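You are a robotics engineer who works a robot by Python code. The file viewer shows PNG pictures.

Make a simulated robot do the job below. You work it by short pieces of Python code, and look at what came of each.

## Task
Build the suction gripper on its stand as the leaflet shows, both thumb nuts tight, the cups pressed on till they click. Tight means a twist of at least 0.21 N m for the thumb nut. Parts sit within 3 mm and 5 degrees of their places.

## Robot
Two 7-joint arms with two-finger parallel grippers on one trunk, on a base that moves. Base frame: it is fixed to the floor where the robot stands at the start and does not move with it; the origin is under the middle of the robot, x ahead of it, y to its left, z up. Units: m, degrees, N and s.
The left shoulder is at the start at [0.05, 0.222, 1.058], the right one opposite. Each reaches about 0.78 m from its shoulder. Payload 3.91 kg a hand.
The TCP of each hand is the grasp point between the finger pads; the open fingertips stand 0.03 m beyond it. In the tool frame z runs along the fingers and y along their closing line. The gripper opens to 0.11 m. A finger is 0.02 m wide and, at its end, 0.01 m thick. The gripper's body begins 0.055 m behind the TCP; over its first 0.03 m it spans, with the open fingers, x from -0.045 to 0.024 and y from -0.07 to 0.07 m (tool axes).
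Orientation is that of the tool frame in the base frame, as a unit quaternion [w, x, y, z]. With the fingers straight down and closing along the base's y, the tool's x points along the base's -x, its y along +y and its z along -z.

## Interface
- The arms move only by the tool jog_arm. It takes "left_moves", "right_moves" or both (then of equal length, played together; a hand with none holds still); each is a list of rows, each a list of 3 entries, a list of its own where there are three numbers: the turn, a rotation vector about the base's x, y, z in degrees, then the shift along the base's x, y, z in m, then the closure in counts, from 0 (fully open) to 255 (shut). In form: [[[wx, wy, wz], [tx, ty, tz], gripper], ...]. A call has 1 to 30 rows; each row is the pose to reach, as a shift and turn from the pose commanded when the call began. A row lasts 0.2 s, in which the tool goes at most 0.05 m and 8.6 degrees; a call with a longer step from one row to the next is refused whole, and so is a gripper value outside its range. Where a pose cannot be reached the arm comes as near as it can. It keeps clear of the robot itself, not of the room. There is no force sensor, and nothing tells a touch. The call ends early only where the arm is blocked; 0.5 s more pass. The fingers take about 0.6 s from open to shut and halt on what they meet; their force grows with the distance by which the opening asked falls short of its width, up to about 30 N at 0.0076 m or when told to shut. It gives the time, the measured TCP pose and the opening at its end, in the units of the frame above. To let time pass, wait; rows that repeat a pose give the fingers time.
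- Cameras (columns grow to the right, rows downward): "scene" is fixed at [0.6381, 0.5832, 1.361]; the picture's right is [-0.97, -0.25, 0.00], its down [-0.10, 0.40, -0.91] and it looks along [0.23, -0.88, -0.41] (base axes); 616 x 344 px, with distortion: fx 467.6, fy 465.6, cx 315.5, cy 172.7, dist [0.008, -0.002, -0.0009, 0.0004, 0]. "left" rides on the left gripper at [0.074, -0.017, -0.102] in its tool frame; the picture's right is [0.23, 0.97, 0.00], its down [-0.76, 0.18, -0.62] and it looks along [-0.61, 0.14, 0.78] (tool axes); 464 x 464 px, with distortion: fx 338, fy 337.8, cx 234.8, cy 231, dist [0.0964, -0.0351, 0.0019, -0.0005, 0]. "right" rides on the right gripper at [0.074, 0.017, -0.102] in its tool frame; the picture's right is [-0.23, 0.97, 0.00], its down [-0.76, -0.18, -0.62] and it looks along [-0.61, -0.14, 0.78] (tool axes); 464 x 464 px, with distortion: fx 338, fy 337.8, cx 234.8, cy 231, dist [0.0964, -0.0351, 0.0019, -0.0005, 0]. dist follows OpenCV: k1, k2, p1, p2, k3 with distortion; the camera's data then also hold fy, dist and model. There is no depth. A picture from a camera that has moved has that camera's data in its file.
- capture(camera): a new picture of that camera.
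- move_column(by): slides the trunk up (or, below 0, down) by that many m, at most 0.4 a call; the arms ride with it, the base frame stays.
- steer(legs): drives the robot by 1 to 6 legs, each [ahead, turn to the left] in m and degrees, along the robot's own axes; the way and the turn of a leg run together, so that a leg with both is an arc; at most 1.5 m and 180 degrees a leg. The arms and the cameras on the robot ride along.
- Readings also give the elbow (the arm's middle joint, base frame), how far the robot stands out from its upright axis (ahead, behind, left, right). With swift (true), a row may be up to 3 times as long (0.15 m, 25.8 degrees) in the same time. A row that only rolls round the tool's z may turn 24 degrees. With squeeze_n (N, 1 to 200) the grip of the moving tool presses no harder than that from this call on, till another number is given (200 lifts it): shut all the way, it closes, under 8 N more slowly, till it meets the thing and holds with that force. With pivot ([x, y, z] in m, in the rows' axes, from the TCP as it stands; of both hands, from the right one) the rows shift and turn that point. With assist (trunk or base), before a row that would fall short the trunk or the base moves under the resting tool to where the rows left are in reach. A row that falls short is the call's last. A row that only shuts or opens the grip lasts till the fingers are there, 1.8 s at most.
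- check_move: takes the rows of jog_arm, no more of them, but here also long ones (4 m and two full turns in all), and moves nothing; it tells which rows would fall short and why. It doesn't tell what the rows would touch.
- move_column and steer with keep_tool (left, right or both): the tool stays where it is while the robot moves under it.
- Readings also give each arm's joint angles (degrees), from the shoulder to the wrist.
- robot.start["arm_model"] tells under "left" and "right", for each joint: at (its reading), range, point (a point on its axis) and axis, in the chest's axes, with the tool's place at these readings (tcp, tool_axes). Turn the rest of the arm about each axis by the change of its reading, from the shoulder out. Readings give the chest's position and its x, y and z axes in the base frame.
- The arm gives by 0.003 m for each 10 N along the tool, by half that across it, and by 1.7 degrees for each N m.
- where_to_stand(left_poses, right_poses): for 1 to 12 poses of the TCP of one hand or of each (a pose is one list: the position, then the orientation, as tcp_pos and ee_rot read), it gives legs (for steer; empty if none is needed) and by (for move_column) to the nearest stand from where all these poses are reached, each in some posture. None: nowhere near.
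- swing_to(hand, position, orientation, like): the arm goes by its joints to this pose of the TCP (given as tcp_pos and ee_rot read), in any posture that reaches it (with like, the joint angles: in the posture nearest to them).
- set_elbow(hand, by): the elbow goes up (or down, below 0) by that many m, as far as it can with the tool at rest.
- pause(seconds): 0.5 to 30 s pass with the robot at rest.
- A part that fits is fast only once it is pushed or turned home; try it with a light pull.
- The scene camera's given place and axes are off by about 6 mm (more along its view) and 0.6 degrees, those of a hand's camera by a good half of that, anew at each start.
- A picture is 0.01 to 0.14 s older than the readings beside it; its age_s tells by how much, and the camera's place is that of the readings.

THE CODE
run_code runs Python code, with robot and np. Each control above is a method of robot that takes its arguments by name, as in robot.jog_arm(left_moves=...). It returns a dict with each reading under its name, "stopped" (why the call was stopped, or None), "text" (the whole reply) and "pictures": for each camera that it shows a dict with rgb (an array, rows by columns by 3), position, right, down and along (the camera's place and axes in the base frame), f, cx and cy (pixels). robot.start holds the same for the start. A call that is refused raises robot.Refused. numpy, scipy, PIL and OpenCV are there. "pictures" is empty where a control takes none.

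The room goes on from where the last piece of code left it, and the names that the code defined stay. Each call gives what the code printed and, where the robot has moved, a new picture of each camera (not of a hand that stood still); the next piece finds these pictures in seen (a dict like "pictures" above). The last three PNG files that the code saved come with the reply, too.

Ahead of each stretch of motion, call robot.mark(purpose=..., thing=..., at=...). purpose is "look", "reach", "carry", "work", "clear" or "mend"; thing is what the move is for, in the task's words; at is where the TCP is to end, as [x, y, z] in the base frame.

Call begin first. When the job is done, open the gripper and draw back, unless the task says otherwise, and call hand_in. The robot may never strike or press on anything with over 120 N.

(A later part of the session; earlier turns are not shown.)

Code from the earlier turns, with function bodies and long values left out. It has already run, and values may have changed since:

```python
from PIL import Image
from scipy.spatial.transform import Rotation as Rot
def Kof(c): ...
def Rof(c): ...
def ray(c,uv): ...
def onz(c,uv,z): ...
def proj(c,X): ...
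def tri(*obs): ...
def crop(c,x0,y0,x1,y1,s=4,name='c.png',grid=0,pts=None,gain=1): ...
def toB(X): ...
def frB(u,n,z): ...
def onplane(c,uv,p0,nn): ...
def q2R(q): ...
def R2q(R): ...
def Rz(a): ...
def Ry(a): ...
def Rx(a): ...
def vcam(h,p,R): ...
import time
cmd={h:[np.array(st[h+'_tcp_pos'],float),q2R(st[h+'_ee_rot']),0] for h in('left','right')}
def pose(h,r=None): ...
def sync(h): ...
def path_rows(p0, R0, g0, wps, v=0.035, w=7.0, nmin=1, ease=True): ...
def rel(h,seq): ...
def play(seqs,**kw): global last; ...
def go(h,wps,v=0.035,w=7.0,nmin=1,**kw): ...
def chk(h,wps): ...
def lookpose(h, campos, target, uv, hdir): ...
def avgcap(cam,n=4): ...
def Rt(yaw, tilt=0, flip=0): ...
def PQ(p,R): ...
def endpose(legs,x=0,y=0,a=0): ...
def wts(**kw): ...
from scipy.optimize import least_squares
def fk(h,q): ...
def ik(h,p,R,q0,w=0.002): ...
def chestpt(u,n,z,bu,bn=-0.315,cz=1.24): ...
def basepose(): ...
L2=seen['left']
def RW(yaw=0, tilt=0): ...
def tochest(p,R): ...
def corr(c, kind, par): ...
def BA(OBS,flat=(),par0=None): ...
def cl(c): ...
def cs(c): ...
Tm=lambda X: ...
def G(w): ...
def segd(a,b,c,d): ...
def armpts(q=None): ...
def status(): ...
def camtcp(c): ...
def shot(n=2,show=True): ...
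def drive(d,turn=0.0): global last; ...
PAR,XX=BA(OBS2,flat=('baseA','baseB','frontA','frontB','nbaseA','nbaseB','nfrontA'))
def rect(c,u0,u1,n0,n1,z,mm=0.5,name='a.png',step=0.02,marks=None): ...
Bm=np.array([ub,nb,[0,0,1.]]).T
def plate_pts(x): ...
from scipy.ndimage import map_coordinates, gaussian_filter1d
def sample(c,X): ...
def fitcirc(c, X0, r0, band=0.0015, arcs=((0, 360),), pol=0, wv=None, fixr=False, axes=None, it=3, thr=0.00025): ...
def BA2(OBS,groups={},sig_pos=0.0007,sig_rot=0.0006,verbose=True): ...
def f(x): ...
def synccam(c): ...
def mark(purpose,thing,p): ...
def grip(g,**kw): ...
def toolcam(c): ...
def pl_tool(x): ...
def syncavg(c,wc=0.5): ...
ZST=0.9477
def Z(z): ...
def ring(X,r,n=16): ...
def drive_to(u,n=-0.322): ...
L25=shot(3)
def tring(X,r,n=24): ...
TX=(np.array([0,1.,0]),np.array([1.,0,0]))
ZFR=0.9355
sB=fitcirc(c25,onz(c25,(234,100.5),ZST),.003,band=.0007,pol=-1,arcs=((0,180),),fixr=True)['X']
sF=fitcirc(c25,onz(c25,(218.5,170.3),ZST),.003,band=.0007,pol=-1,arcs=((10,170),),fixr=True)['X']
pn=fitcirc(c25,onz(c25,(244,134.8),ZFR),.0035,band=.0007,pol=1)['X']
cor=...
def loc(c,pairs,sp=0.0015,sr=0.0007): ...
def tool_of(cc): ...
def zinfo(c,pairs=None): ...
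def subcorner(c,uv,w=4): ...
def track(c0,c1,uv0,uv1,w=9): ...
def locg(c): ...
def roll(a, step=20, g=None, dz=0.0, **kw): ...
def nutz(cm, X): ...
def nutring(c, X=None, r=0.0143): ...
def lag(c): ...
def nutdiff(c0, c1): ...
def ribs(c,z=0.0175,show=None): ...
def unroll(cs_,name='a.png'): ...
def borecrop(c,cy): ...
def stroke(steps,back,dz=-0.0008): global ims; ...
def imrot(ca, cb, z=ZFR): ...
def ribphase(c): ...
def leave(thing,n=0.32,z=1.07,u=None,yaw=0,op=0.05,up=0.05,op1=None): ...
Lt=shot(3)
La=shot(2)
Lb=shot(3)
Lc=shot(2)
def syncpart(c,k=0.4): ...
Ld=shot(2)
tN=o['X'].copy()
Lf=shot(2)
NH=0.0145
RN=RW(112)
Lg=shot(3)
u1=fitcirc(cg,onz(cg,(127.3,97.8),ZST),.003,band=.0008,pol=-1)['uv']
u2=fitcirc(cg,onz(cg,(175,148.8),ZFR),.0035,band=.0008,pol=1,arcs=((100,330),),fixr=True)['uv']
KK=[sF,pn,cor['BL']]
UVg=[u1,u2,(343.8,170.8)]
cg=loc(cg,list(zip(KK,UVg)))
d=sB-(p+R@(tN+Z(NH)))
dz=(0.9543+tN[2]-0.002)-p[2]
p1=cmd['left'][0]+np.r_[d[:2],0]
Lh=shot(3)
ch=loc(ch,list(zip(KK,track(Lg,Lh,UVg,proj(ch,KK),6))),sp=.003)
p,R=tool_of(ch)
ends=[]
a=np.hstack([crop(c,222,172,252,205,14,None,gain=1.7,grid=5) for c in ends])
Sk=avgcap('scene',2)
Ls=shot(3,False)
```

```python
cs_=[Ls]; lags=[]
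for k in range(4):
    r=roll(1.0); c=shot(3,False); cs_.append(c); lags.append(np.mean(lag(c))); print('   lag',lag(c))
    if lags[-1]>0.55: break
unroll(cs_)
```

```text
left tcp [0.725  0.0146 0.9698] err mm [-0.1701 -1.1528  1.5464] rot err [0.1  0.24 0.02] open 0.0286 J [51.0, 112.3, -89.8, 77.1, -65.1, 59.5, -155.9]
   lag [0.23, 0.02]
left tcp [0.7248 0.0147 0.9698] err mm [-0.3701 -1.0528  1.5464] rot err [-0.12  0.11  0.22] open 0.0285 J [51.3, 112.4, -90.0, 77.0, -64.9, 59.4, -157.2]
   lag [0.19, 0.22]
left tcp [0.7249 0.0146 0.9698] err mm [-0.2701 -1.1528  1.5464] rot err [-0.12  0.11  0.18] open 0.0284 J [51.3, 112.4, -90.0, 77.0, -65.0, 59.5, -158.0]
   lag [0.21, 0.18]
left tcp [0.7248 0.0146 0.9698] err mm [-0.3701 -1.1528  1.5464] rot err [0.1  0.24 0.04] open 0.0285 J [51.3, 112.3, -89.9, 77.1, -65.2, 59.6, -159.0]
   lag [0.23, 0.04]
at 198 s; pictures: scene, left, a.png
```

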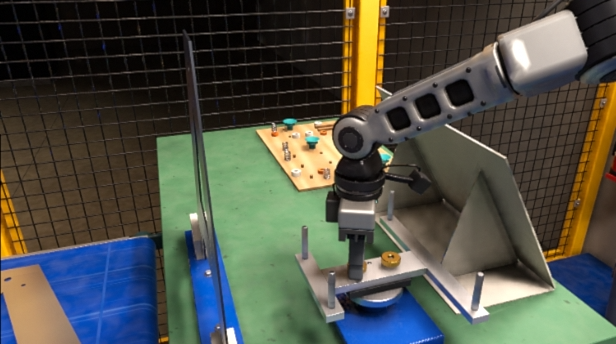

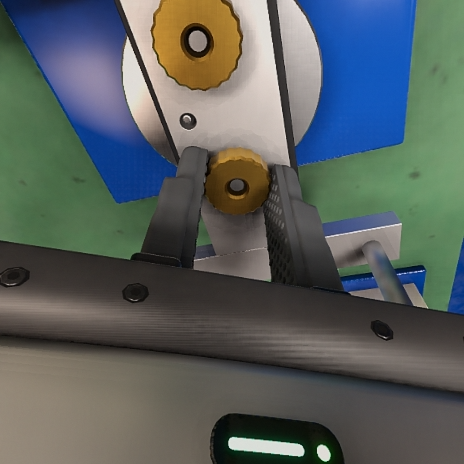

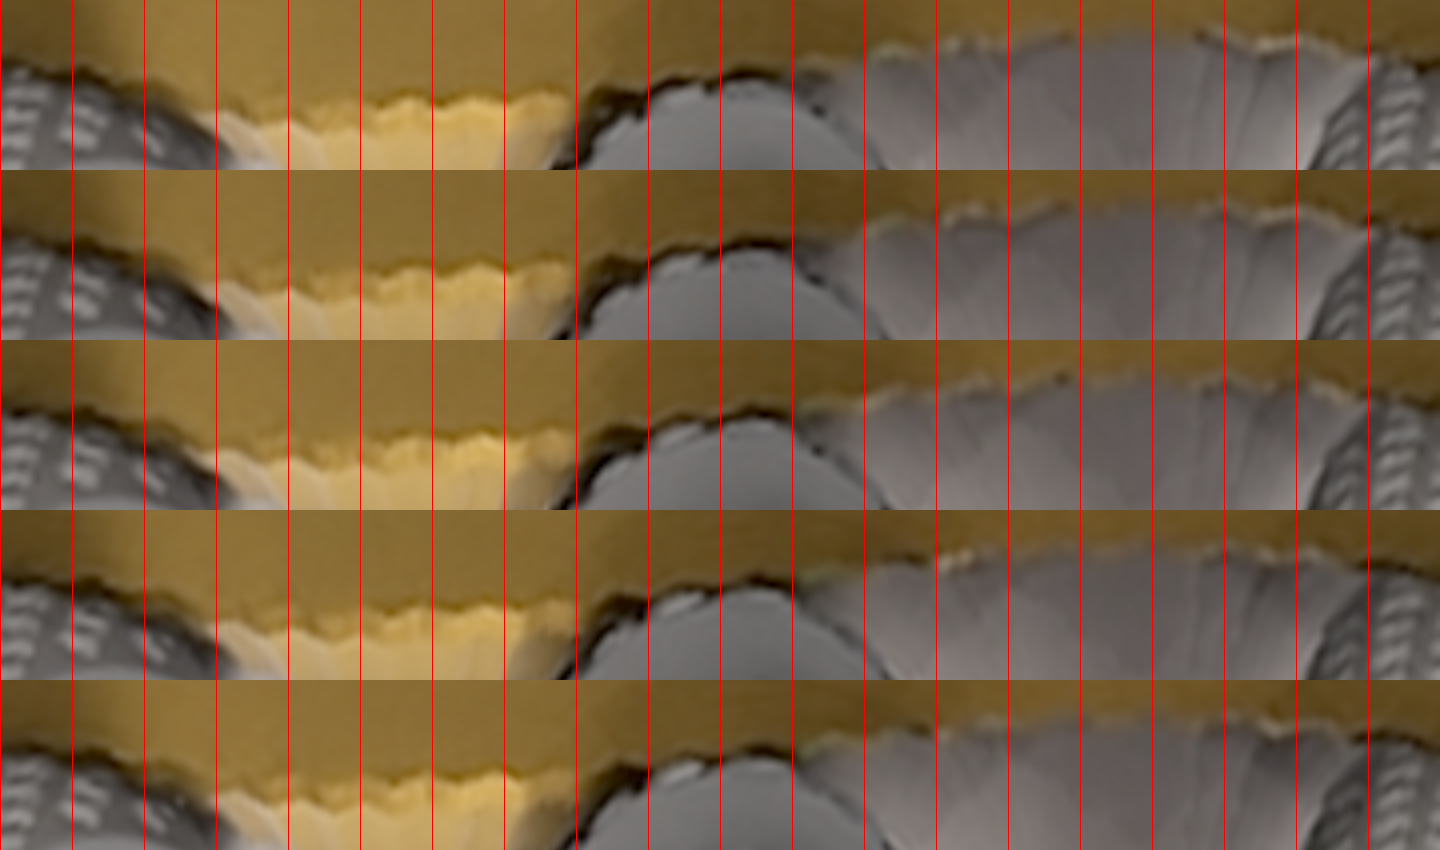

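```python
r=roll(3.0,step=1.0); c1=shot(3,False); print('   lag',lag(c1))
mark('clear','second thumb nut',frB(.15,.33,1.07))
grip(G(.040)); c2=shot(3,False); print('   lag open',lag(c2),'image turn',imrot(c1,c2))
unroll([cs_[-1],c1])
```

```text
left tcp [0.7247 0.0146 0.9699] err mm [-0.4701 -1.1528  1.6464] rot err [-0.12  0.11  0.63] open 0.0281 J [51.5, 112.4, -90.1, 77.0, -65.2, 59.6, -161.6]
   lag [0.6, 0.63]
left tcp [0.724  0.0151 0.9681] err mm [-1.1701 -0.6528 -0.1536] rot err [-0.    0.11 -0.18] open 0.0404 J [51.6, 112.3, -90.1, 77.1, -65.3, 59.7, -162.1]
   lag open [-0.01, -0.18] image turn (np.float64(-0.77), array([ 0.51, -0.46, -0.23]), 83, np.float64(0.32))
at 199 s; pictures: scene, left, a.png
```

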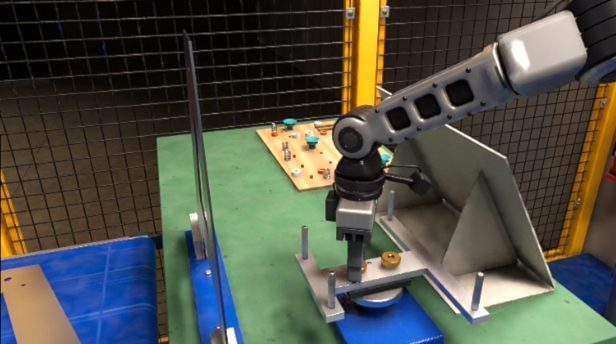

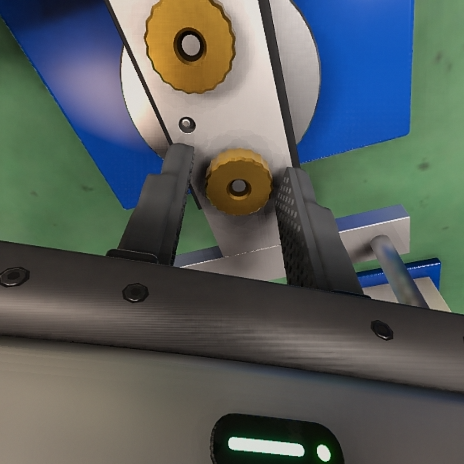

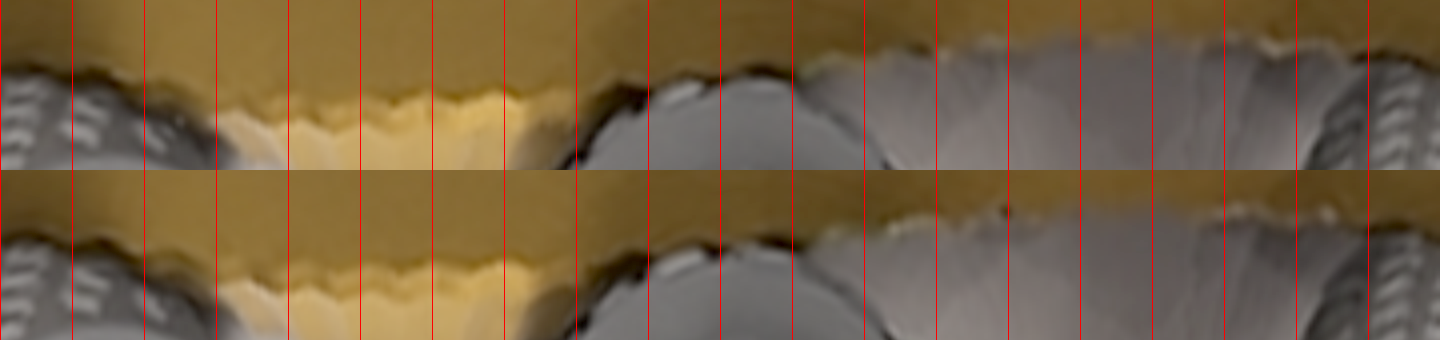

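```python
p=cmd['left'][0]; Rn=cmd['left'][1]
pc=frB(.15,.345,1.075); mark('clear','second thumb nut',pc)
r=go('left',[(p+Z(.03),Rn,G(.04)),(p+Z(.07),Rz(100)@Rn,G(.042)),(pc,RW(0),G(.045))],v=0.035,w=15,swift=True)
Lu=shot(3); syncpart(Lu); Su=avgcap('scene',4); status()
crop(Lu,0,0,464,310,3.5,'a.png',grid=20)
crop(Su,290,180,500,330,7,'c.png',gain=1.2,grid=20)
```

```text
left tcp [0.7097 0.0041 1.0752] err mm [-0.7812 -1.2354  0.2   ] rot err [ 0.11  0.03 -0.04] open 0.0445 J [16.7, 129.5, -69.8, 84.9, -38.7, 57.4, 38.3]
cam-tcp minus reading mm [ 1.4416 -0.0742 -0.8199] minus cmd [ 0.3797 -0.3769  1.0194] rot vs cmd [0.02 0.04 0.06]
base [-0.0015 -0.3242  1.238 ] -0.09 tcp [0.1506 0.3437 1.0752] elbow [0.0056 0.1395 1.4075] leaflet dist: upper 0.267 fore 0.227 hand 0.178
at 203 s; pictures: scene, left, a.png, c.png
```

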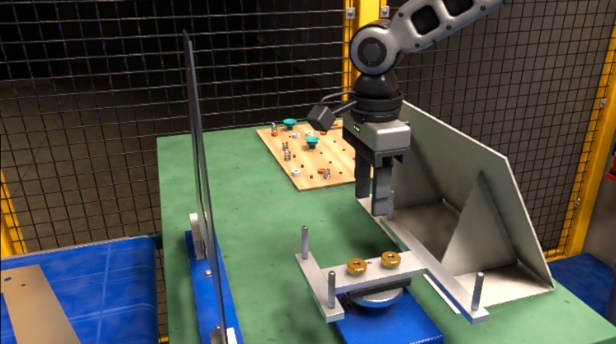

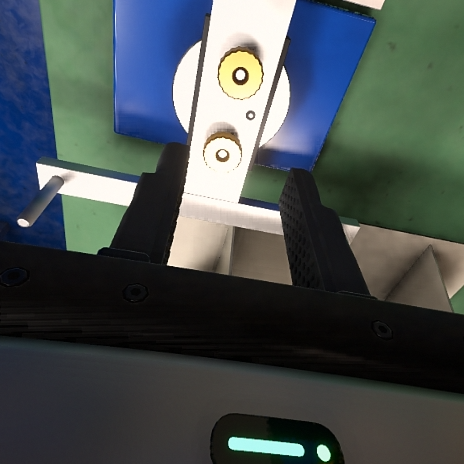

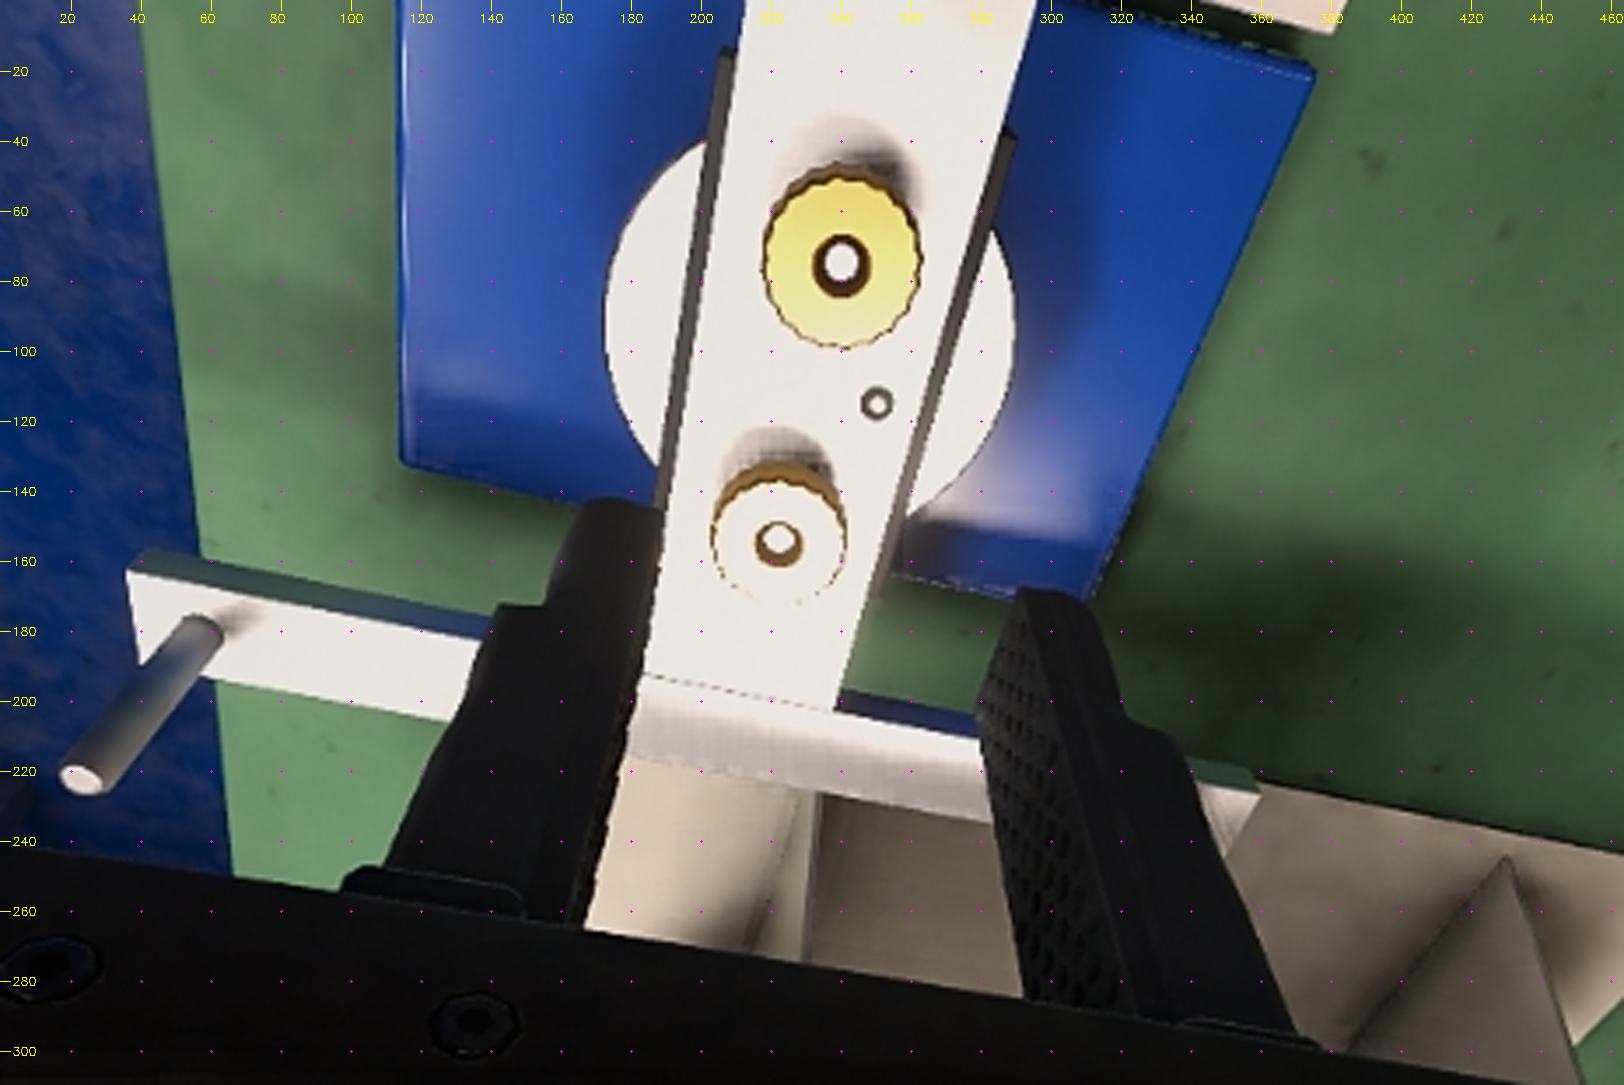

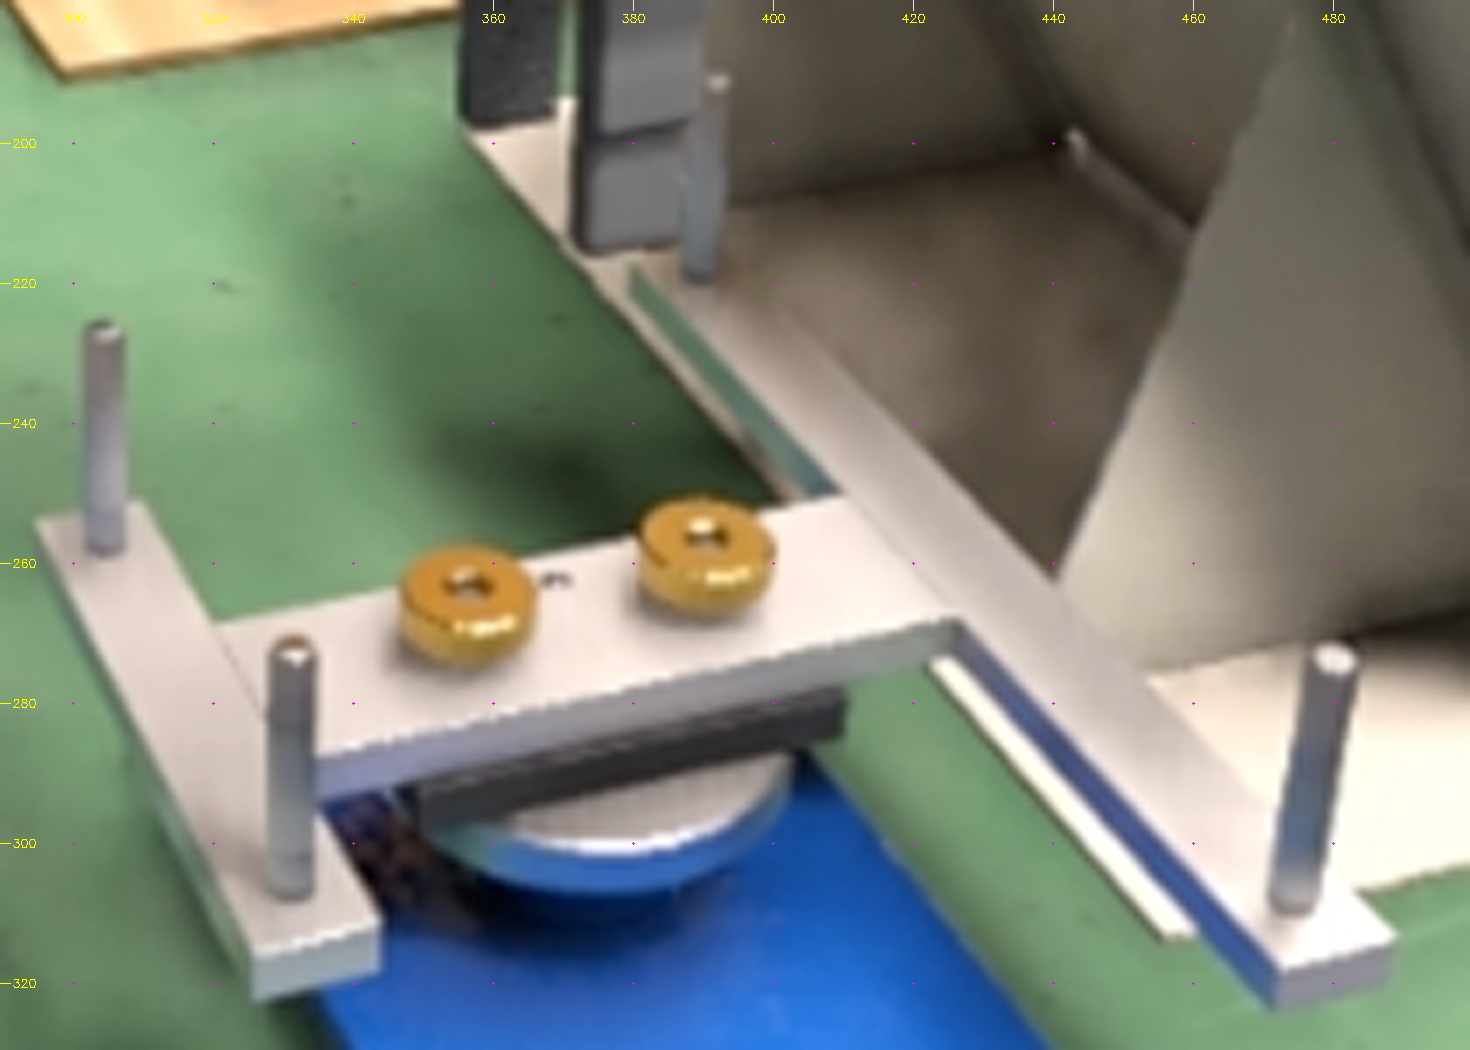

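```python
FM=dict(u=.1483,n=.3342,yaw=-0.3,a=.024,b=.0763,w=.026,LF=.1385,LB=.0738,PF=.1255,PB=.0608,rp=.0045,zt=.9918,rt=.0035)
def fw(m,x,y,z): 
    x=np.atleast_1d(x); y=np.atleast_1d(y); M=Rz(m['yaw'])@Bm
    return frB(m['u'],m['n'],0)+np.outer(x+0*y,M[:,0])+np.outer(y+0*x,M[:,1])+np.outer(z+0*x+0*y,[0,0,1.])
def postxy(m): 
    pn=m['b']+m['w']/2; return {'FL':(-m['PF'],-pn),'FR':(m['PF'],-pn),'BL':(-m['PB'],pn),'BR':(m['PB'],pn)}
def POST(k,z=None): return fw(FM,*postxy(FM)[k],FM['zt'] if z is None else z)[0]
def edges(m,cpos,stack={}):
    # sample points and a second point along the edge's normal
    a,b,w,LF,LB=[m[k] for k in('a','b','w','LF','LB')]; P_=[];N_=[];T_=[]; M=Rz(m['yaw'])@Bm
    def seg(x0,y0,x1,y1,nx,ny,n):
        s=(np.arange(n)+1)/(n+1); P_.append(fw(m,x0+(x1-x0)*s,y0+(y1-y0)*s,ZFR)); N_.append(np.tile(nx*M[:,0]+ny*M[:,1],(n,1))); T_.extend([0]*n)
    for s in(-1,1):
        seg(s*a,-b,s*a,b,s,0,30); seg(s*a,-b,s*LF,-b,0,1,34); seg(s*a,b,s*LB,b,0,-1,18); seg(s*LF,-b,s*LF,-b-w,s,0,14); seg(s*LB,b,s*LB,b+w,s,0,14)
    seg(-LF,-b-w,LF,-b-w,0,-1,80); seg(-LB,b+w,LB,b+w,0,1,48)
    for k,(x,y) in postxy(m).items():
        X=fw(m,x,y,0)[0]; v=cpos-X; v[2]=0; D=np.linalg.norm(v); v/=D; t=np.array([-v[1],v[0],0]); q=m['rp']/D
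        z0=stack.get(k,(ZFR,0))[0]; zs=np.linspace(z0+.004,m['zt']-.003,14)
        for s in(-1,1):
            nn=s*t*np.sqrt(1-q*q)+v*q; P_.append(X+nn*m['rp']+np.outer(zs,[0,0,1.])); N_.append(np.tile(nn,(len(zs),1))); T_.extend([1]*len(zs))
        an=np.radians(np.arange(0,360,30)); nn=np.outer(np.cos(an),v)+np.outer(np.sin(an),t); P_.append(X+nn*m['rt']+Z(m['zt'])); N_.append(nn); T_.extend([2]*len(an))
    return np.vstack(P_),np.vstack(N_),np.array(T_)
def visible(c,X,T,op,held,stack,m):
    p,R=camtcp(c); cc=cl(c); o=cc['position']; uv=proj(cc,X); Y=(X-o)@Rof(cc)
    ok=(Y[:,2]>0.03)&(np.abs(Y[:,:2]).max(1)<0.75*Y[:,2])&(uv.min(1)>5)&(uv[:,0]<458)&(uv[:,1]<235+0.145*uv[:,0])
    s=np.linspace(0.3,0.995,140)[None,:,None]; Q=o+(X-o)[:,None]*s; L=(Q-p)@R
    ay=np.abs(L[...,1]); th=np.where(L[...,2]>0.013,.0125,.018)
    ok&=~((np.abs(L[...,0])<.0125)&(ay>op/2-.002)&(ay<op/2+th)&(L[...,2]<.032)&(L[...,2]>-.06)).any(1)
    if held: ok&=~((np.hypot(L[...,0],L[...,1])<held[0]+.002)&(L[...,2]>held[1]-.002)&(L[...,2]<held[2]+.002)).any(1)
    cyl=[(fw(m,x,y,0)[0],m['rp']+.0012,m['zt']+.001,1) for x,y in postxy(m).values()]+[(sB,.0165,.952,0),(sF,.0165,.952,0)]
    cyl+=[(fw(m,*postxy(m)[k],0)[0],v[1]+.0015,v[0]+.001,0) for k,v in stack.items()]
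    for X0,r_,zt,isp in cyl:
        hit=((np.hypot(Q[...,0]-X0[0],Q[...,1]-X0[1])<r_)&(Q[...,2]<zt)).any(1)
        if isp: hit&=~((T>0)&(np.hypot(X[:,0]-X0[0],X[:,1]-X0[1])<.006))
        ok&=~hit
    return ok
def search(cc,X,N,rng):
    uv=proj(cc,X); tv=proj(cc,X+1e-4*N)-uv
    # the edge's direction in the picture
    tan=np.where(np.abs(N[:,2:3])<2,np.cross(N,[0,0,1.]),0); return uv,tv
def measure(cc,X,N,T,rng):
    uv=proj(cc,X); tang=np.cross(N,[0,0,1.]); tang[T==1]=[0,0,1.]; t2=proj(cc,X+1e-4*tang)-uv; t2/=np.linalg.norm(t2,axis=1)[:,None]; n2=np.c_[-t2[:,1],t2[:,0]]
    s=np.arange(-rng-1,rng+1.01,.1); im=cc['rgb'].astype(float); v=0
    for k in(-1,0,1):
        q=uv[:,None]+n2[:,None]*s[None,:,None]+k*t2[:,None]*np.where(T==2,0,1)[:,None,None]
        v=v+np.stack([map_coordinates(im[...,j],[q[...,1],q[...,0]],order=1,mode='nearest') for j in range(3)],-1)/3
    g=np.linalg.norm(gaussian_filter1d(v,5,axis=1,order=1),axis=2)*10; g[:,:10]=g[:,-10:]=0; j=g.argmax(1); gm=g.max(1)
    ok=(gm>7)&(j>10)&(j<len(s)-11)
    return uv+n2*s[j][:,None],n2,ok
def shifted(cc,x):
    d=dict(cc); d['position']=cc['position']+x[:3]; M=Rot.from_rotvec(x[3:6]).as_matrix()@Rof(cc); d['right'],d['down'],d['along']=M.T; return d
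def fitviews(views,keys=(),sp=0.001,sr=0.0006,rngs=(4,2.2,1.5)):
    m=dict(FM); keys=list(keys); x=np.r_[np.zeros(6*len(views)),[m[k] for k in keys]]; nv=6*len(views)
    for rng in rngs:
        m.update(zip(keys,x[nv:])); data=[]
        for i,(c,op,held,stack) in enumerate(views):
            cc=shifted(cl(c),x[6*i:6*i+6]); X,N,T=edges(m,cc['position'],stack); idx=np.where(visible(c,X,T,op,held,stack,m))[0]
            q,n2,ok=measure(cc,X[idx],N[idx],T[idx],rng); data.append((idx[ok],q[ok],n2[ok],cl(c),stack))
        def f(x):
            mm=dict(m); mm.update(zip(keys,x[nv:])); res=[]
            for i,(idx,q,n2,c0,stack) in enumerate(data):
                cc=shifted(c0,x[6*i:6*i+6]); X=edges(mm,cc['position'],stack)[0][idx]; e=((proj(cc,X)-q)*n2).sum(1)/0.45
                res.append(np.sign(e)*np.sqrt(np.log1p(e*e))*0.6); res.append(x[6*i:6*i+3]/sp); res.append(x[6*i+3:6*i+6]/sr)
            return np.concatenate(res)
        s=least_squares(f,x,x_scale=[1e-3]*nv+[0.1 if k=='yaw' else 1e-3 for k in keys],max_nfev=25); x=s.x
    m.update(zip(keys,x[nv:])); out=[]
    for i,(idx,q,n2,c0,stack) in enumerate(data):
        cc=shifted(c0,x[6*i:6*i+6]); X=edges(m,cc['position'],stack)[0][idx]; e=((proj(cc,X)-q)*n2).sum(1)
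        print(' view',i,'n',len(idx),'inl',(np.abs(e)<.6).mean().round(2),'shift mm',Bm.T@x[6*i:6*i+3]*1e3,'rot',np.degrees(x[6*i+3:6*i+6]).round(2)); out.append((cc,proj(cc,X),e))
    return m,out
t0=time.time()
V=[(L25,.0635,None,{}),(Lu,.0445,None,{}),(Lt,.05,None,{}),(Lh,.0285,(.015,.018,.034),{}),(c2,.04,None,{}),(Lf,.0285,(.015,.018,.034),{}),(ends[1],.029,(.015,.018,.034),{})]
m,out=fitviews(V,keys=('u','n','yaw','a','b','w','LF','LB','PF','PB','rp','zt','rt'))
print({k:round(v,5) for k,v in m.items()},time.time()-t0)
a=np.vstack([np.hstack([crop(out[i][0],0,0,464,300,2,None,pts=out[i][1][np.abs(out[i][2])<.6]) for i in pr]) for pr in((0,1),(3,4))]); Image.fromarray(a).save('a.png')
```

```text
view 0 n 243 inl 0.98 shift mm [ 0.1223  0.3407 -0.2576] rot [-0.01 -0.01 -0.01]
 view 1 n 169 inl 0.99 shift mm [-0.3681  0.2237 -0.731 ] rot [ 0.   -0.   -0.01]
 view 2 n 157 inl 0.98 shift mm [ 0.5241 -0.3582  0.1632] rot [-0.  0. -0.]
 view 3 n 81 inl 0.99 shift mm [-0.8874 -0.2071 -0.2401] rot [-0.    0.01  0.  ]
 view 4 n 80 inl 0.98 shift mm [0.4882 0.5766 0.419 ] rot [-0.    0.   -0.01]
 view 5 n 210 inl 0.98 shift mm [-0.6699  0.1512 -0.0568] rot [ 0.02 -0.    0.  ]
 view 6 n 74 inl 0.95 shift mm [ 0.7928 -0.7251  0.5728] rot [-0.01 -0.    0.02]
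{'u': np.float64(0.14795), 'n': np.float64(0.33477), 'yaw': np.float64(-0.29273), 'a': np.float64(0.02377), 'b': np.float64(0.07663), 'w': np.float64(0.0254), 'LF': np.float64(0.13871), 'LB': np.float64(0.0739), 'PF': np.float64(0.124), 'PB': np.float64(0.0592), 'rp': np.float64(0.00489), 'zt': np.float64(0.99211), 'rt': np.float64(0.00332)} 35.34706950187683
at 203 s; pictures: a.png
```

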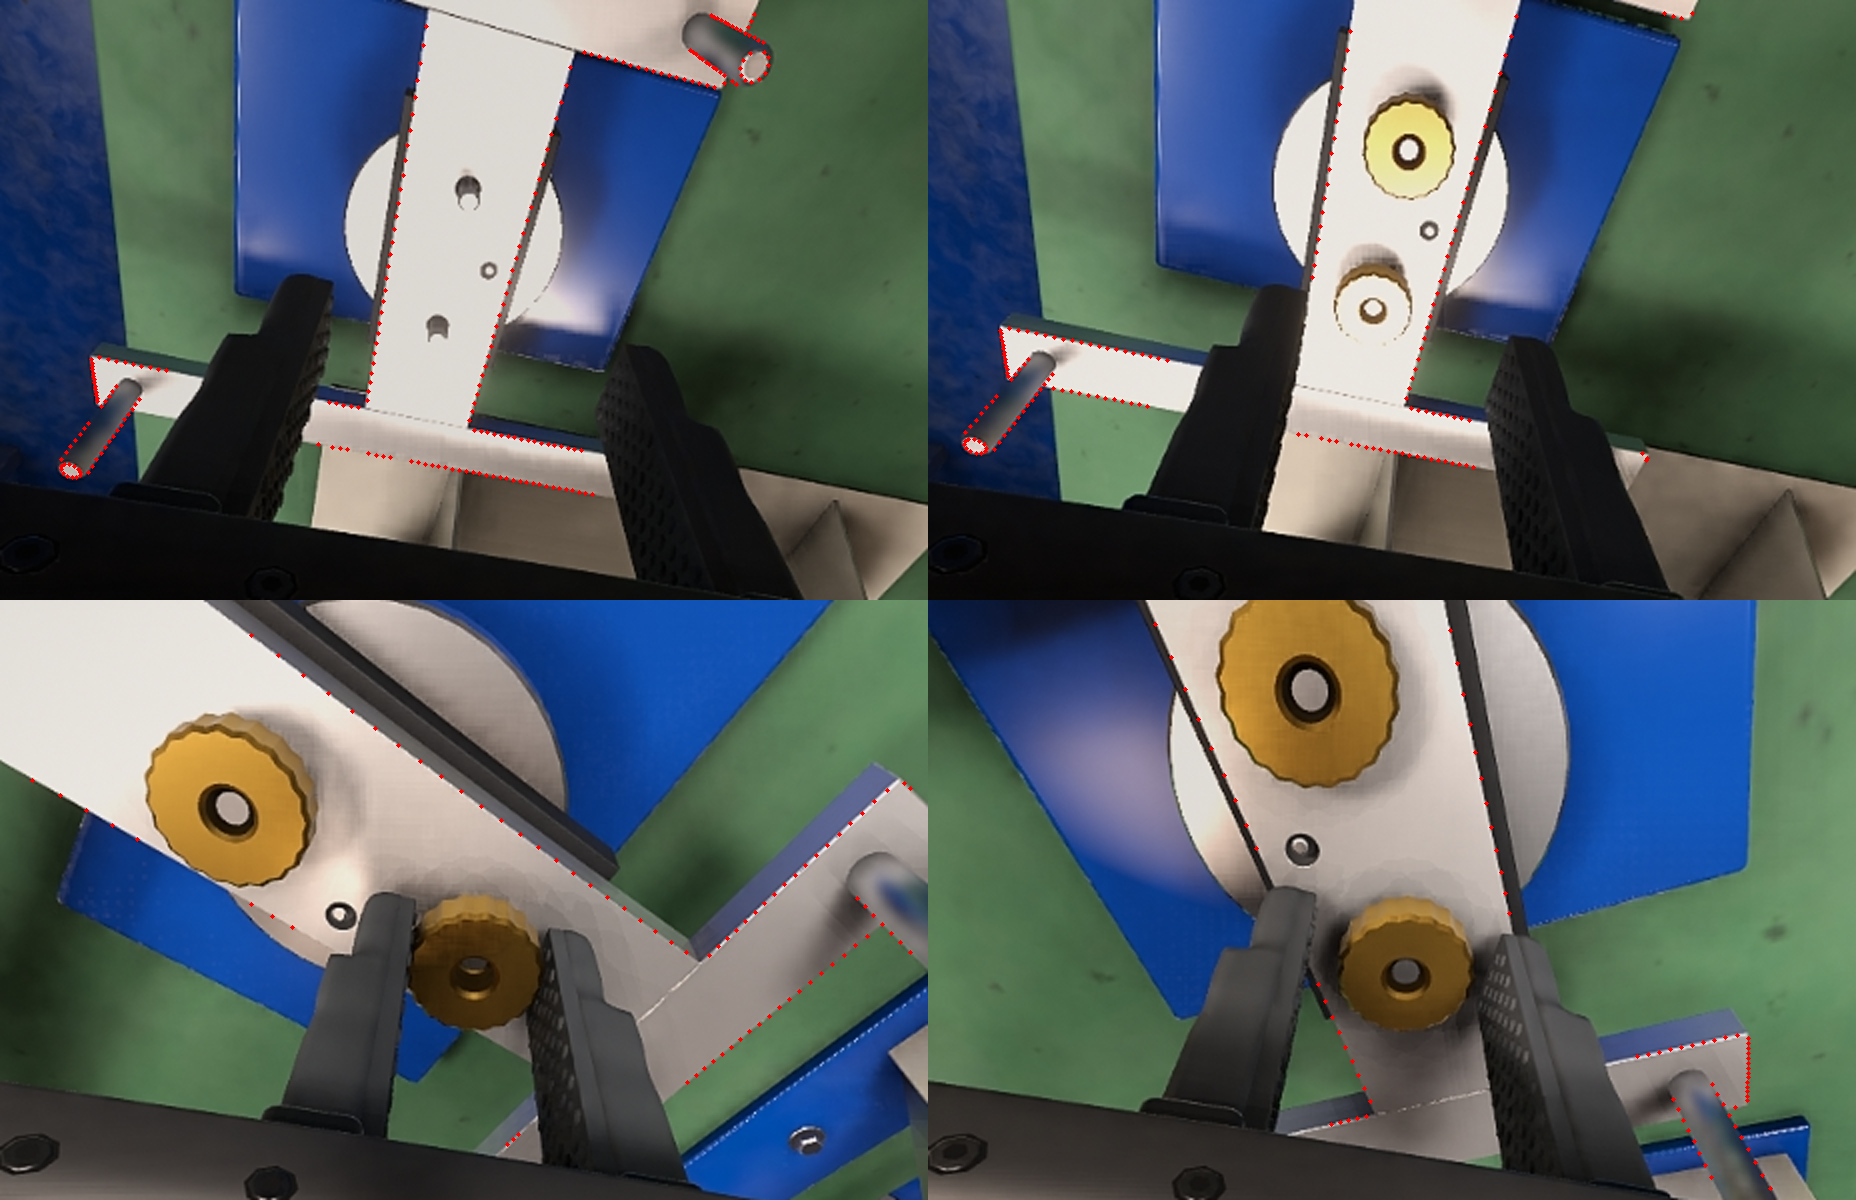

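```python
FM.update({k:float(v) for k,v in m.items()}); print({k:toB(POST(k)) for k in postxy(FM)})
ZB=0.8568
def footprint(p,R,op):
    out=[]
    for s in(-1,1):
        for x in np.linspace(-.01,.01,6):
            for y in(op/2,op/2+.01): out.append(p+R@np.array([x,s*y,.03]))
    return np.array(out)
def approach(thing,X,bu,yaw,op,h=0.065):
    global La,Lb
    mark('reach',thing,np.r_[X[:2],ZB+.032])
    if abs(basepose()[0][0]-bu)>0.03: drive_to(bu)
    La=shot(2,False); syncpart(La,0.5)
    go('left',[(np.r_[X[:2],X[2]+h],RW(yaw),G(op))],v=0.045,w=8)
    Lb=shot(3,False); syncpart(Lb,0.3); status()
def look_part(X,rb,ro,op,yaw,pol=1):
    cb=cl(Lb); ob_=fitcirc(cb,X,rb,band=.003,pol=pol); oo=fitcirc(cb,ob_['X'],ro,band=.0012,arcs=((185+yaw,360+yaw),))
    print('bore',toB(ob_['X']),round(ob_['r']*2e3,2),round(ob_['inl'],2),'outer',toB(oo['X']),round(oo['r']*2e3,2),round(oo['inl'],2))
    pg=np.r_[ob_['X'][:2],ZB+.032]
    crop(cb,110,30,370,270,4.5,'a.png',grid=20,pts=np.vstack([proj(cb,footprint(pg,RW(yaw),op)),ob_['pts'],oo['pts']])); return ob_['X']
approach('white sleeve',XX['wh'],0.52,0,.042)
Xp=look_part(XX['wh'],.0055,.0122,.036,0)
ca=cl(La); oa=fitcirc(ca,Xp,.0055,band=.002,pol=1); print(toB(oa['X']),oa['r']*2e3,toB(tri((ca,oa['uv']),(cl(Lb),proj(cl(Lb),Xp)[0]),(cl(L2),(438.5,203.5)))[0]))
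```

```text
{'FL': array([0.0235, 0.2461, 0.9921]), 'FR': array([0.2715, 0.2448, 0.9921]), 'BL': array([0.0892, 0.4244, 0.9921]), 'BR': array([0.2076, 0.4238, 0.9921])}
carried cmd minus reading mm [-1.3348  0.6954  0.3028]
base [ 0.5219 -0.3257  1.2373] 0.25 tcp [0.6707 0.3449 1.074 ] elbow [0.527  0.1384 1.4064] leaflet dist: upper 0.255 fore 0.250 hand 0.239
left tcp [ 0.9635 -0.4517  0.9349] err mm [1.1678 0.0241 0.7243] rot err [ 0.19  0.18 -0.51] open 0.0426 J [9.9, 116.7, -74.8, 92.8, -44.8, 34.8, 46.0]
base [ 0.5213 -0.3245  1.2387] 0.25 tcp [0.6708 0.3037 0.9349] elbow [0.5542 0.1723 1.3544] leaflet dist: upper 0.222 fore 0.174 hand 0.209
bore [0.67   0.3037 0.8692] 10.68 0.99 outer [0.67   0.3036 0.8692] 24.7 1.0
[0.6693 0.3037 0.8692] 10.617156831546442 [0.6701 0.3036 0.8693]
at 207 s; pictures: scene, right, left, a.png
```

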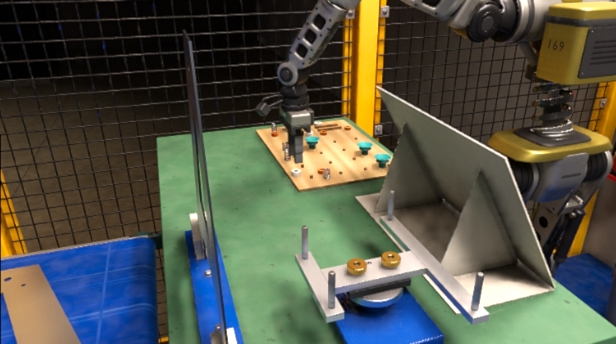

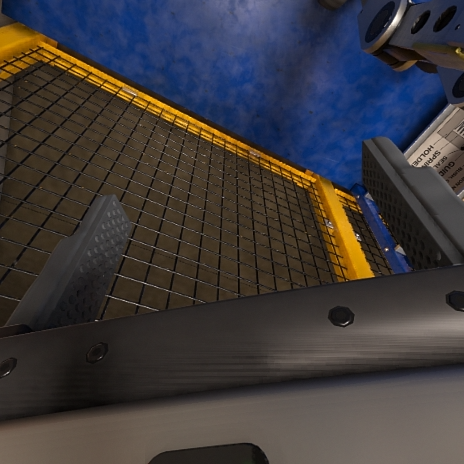

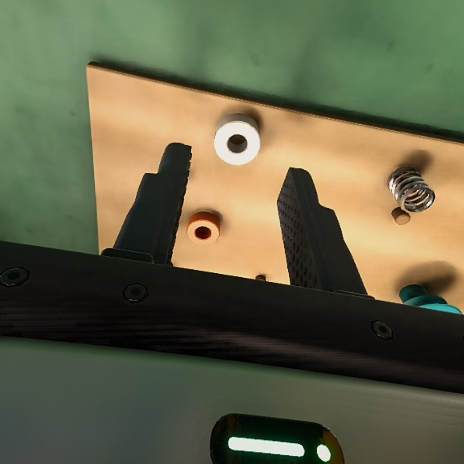

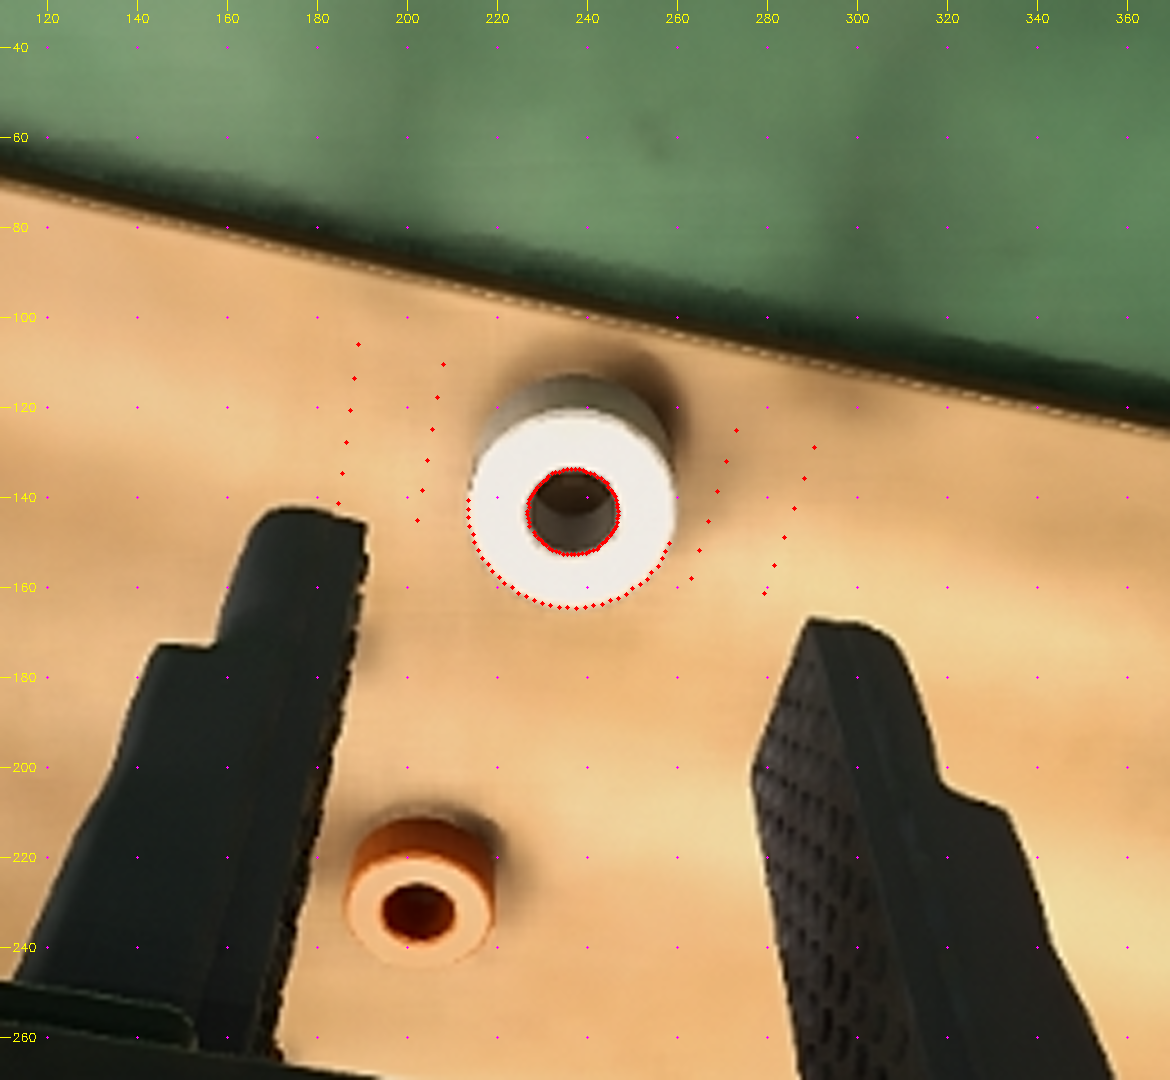

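```python
HELD={}
def grasp(X,yaw,op,rb,wmin,wmax,zg=None,pol=1,ytol=0.0012,xtol=0.002,name='b.png',**kw):
    global Lc,Ld
    Rg=RW(yaw); p,R=camtcp(Lb)
    # the picture's pose error is taken out by half
    pg=np.r_[X[:2]+0.5*(cmd['left'][0]-p)[:2],ZB+.032 if zg is None else zg]-Rg[:,1]*0.0003
    go('left',[(pg,Rg,G(op))],v=0.02)
    Lc=shot(2,False); cc=cl(Lc); p,R=camtcp(Lc); o=fitcirc(cc,X,rb,band=.0025,pol=pol); e=R.T@(o['X']-p); print('part in tool',e*1e3,round(o['r']*2e3,2),round(o['inl'],2))
    rows=[]
    if o['inl']>0.6 and (abs(e[1]-.0003)>ytol or abs(e[0])>xtol):
        pg=pg+R@np.array([e[0],e[1]-.0003,0]); rows.append((pg,Rg,G(op)))
    r=play({'left':rows+[(pg,Rg,255)]},**kw)
    Ld=shot(2,False); HELD['z']=(camtcp(Ld)[0][2]+pose('left')[0][2]+camtcp(Lc)[0][2])/3-X[2]; HELD['op']=r['left_opening']; HELD['R']=camtcp(Ld)[1]
    assert wmin<r['left_opening']<wmax, 'bad grip'
def inhand(c,rb,ro,pol=1,name='b.png'):
    tc=toolcam(c); z=HELD['z']
    o=fitcirc(tc,[0,0.0003,z],rb,band=.0025,pol=pol,axes=TX,arcs=((160,380),)); o2=fitcirc(tc,o['X'],ro,band=.001,axes=TX,arcs=((30,150),(215,325)))
    print('in hand: bore',o['X']*1e3,round(o['r']*2e3,2),round(o['inl'],2),'outer',o2['X']*1e3,round(o2['r']*2e3,2),round(o2['inl'],2))
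    HELD['t']=o['X'].copy()
    if name: crop(c,185,130,295,230,7,name,pts=np.vstack([o['pts'],o2['pts']]),gain=1.2)
    return o,o2
BASEU={'FR':0.12,'BR':0.06,'BL':-0.03,'FL':-0.06}
def lift(thing,k,z=1.07,yaw=0):
    b=toB(POST(k)); p=cmd['left'][0]; mark('carry',thing,POST(k)); cp=basepose()[0]
    go('left',[(p+Z(.05),cmd['left'][1],255),(frB(cp[0]+b[0]-BASEU[k],max(b[1],.29) if b[1]<.3 else .40,z),RW(yaw),255)],v=0.045,w=8)
    c=shot(3,False); syncpart(c,0.3); status(); return c
grasp(Xp,0,.036,.0054,.022,.027)
Le=lift('white sleeve','FR')
o,o2=inhand(Le,.0054,.0123)
tc=toolcam(Le)
for h in (.012,): crop(Le,185,130,295,230,9,'a.png',pts=proj(tc,tring(HELD['t']+Z(h),.0123)+tring(HELD['t']+Z(h),.0054)))
```

```text
left tcp [ 0.9623 -0.451   0.8881] err mm [-0.1277  0.5569 -0.7   ] rot err [0.08 0.14 0.11] open 0.0368 J [7.3, 109.5, -74.7, 88.6, -46.4, 30.9, 47.4]
part in tool [-1.1065  0.6491 20.2297] 11.85 0.74
left tcp [ 0.9624 -0.4511  0.8882] err mm [-0.0277  0.4569 -0.6   ] rot err [-0.03  0.11  0.11] open 0.0232 J [7.3, 109.5, -74.7, 88.6, -46.4, 30.9, 47.4]
left tcp [ 0.9538 -0.4609  1.071 ] err mm [0.6483 0.0489 1.    ] rot err [0.08 0.14 0.11] open 0.0232 J [15.7, 136.1, -69.5, 100.1, -39.6, 50.1, 44.7]
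base [ 0.5214 -0.3244  1.239 ] 0.25 tcp [0.6731 0.2906 1.071 ] elbow [0.5217 0.1177 1.4348] leaflet dist: upper 0.271 fore 0.242 hand 0.202
in hand: bore [-1.2832 -0.1088 19.8562] 10.88 0.7 outer [-0.9443  0.2194 19.8562] 23.87 0.7
at 211 s; pictures: scene, left, b.png, a.png
```

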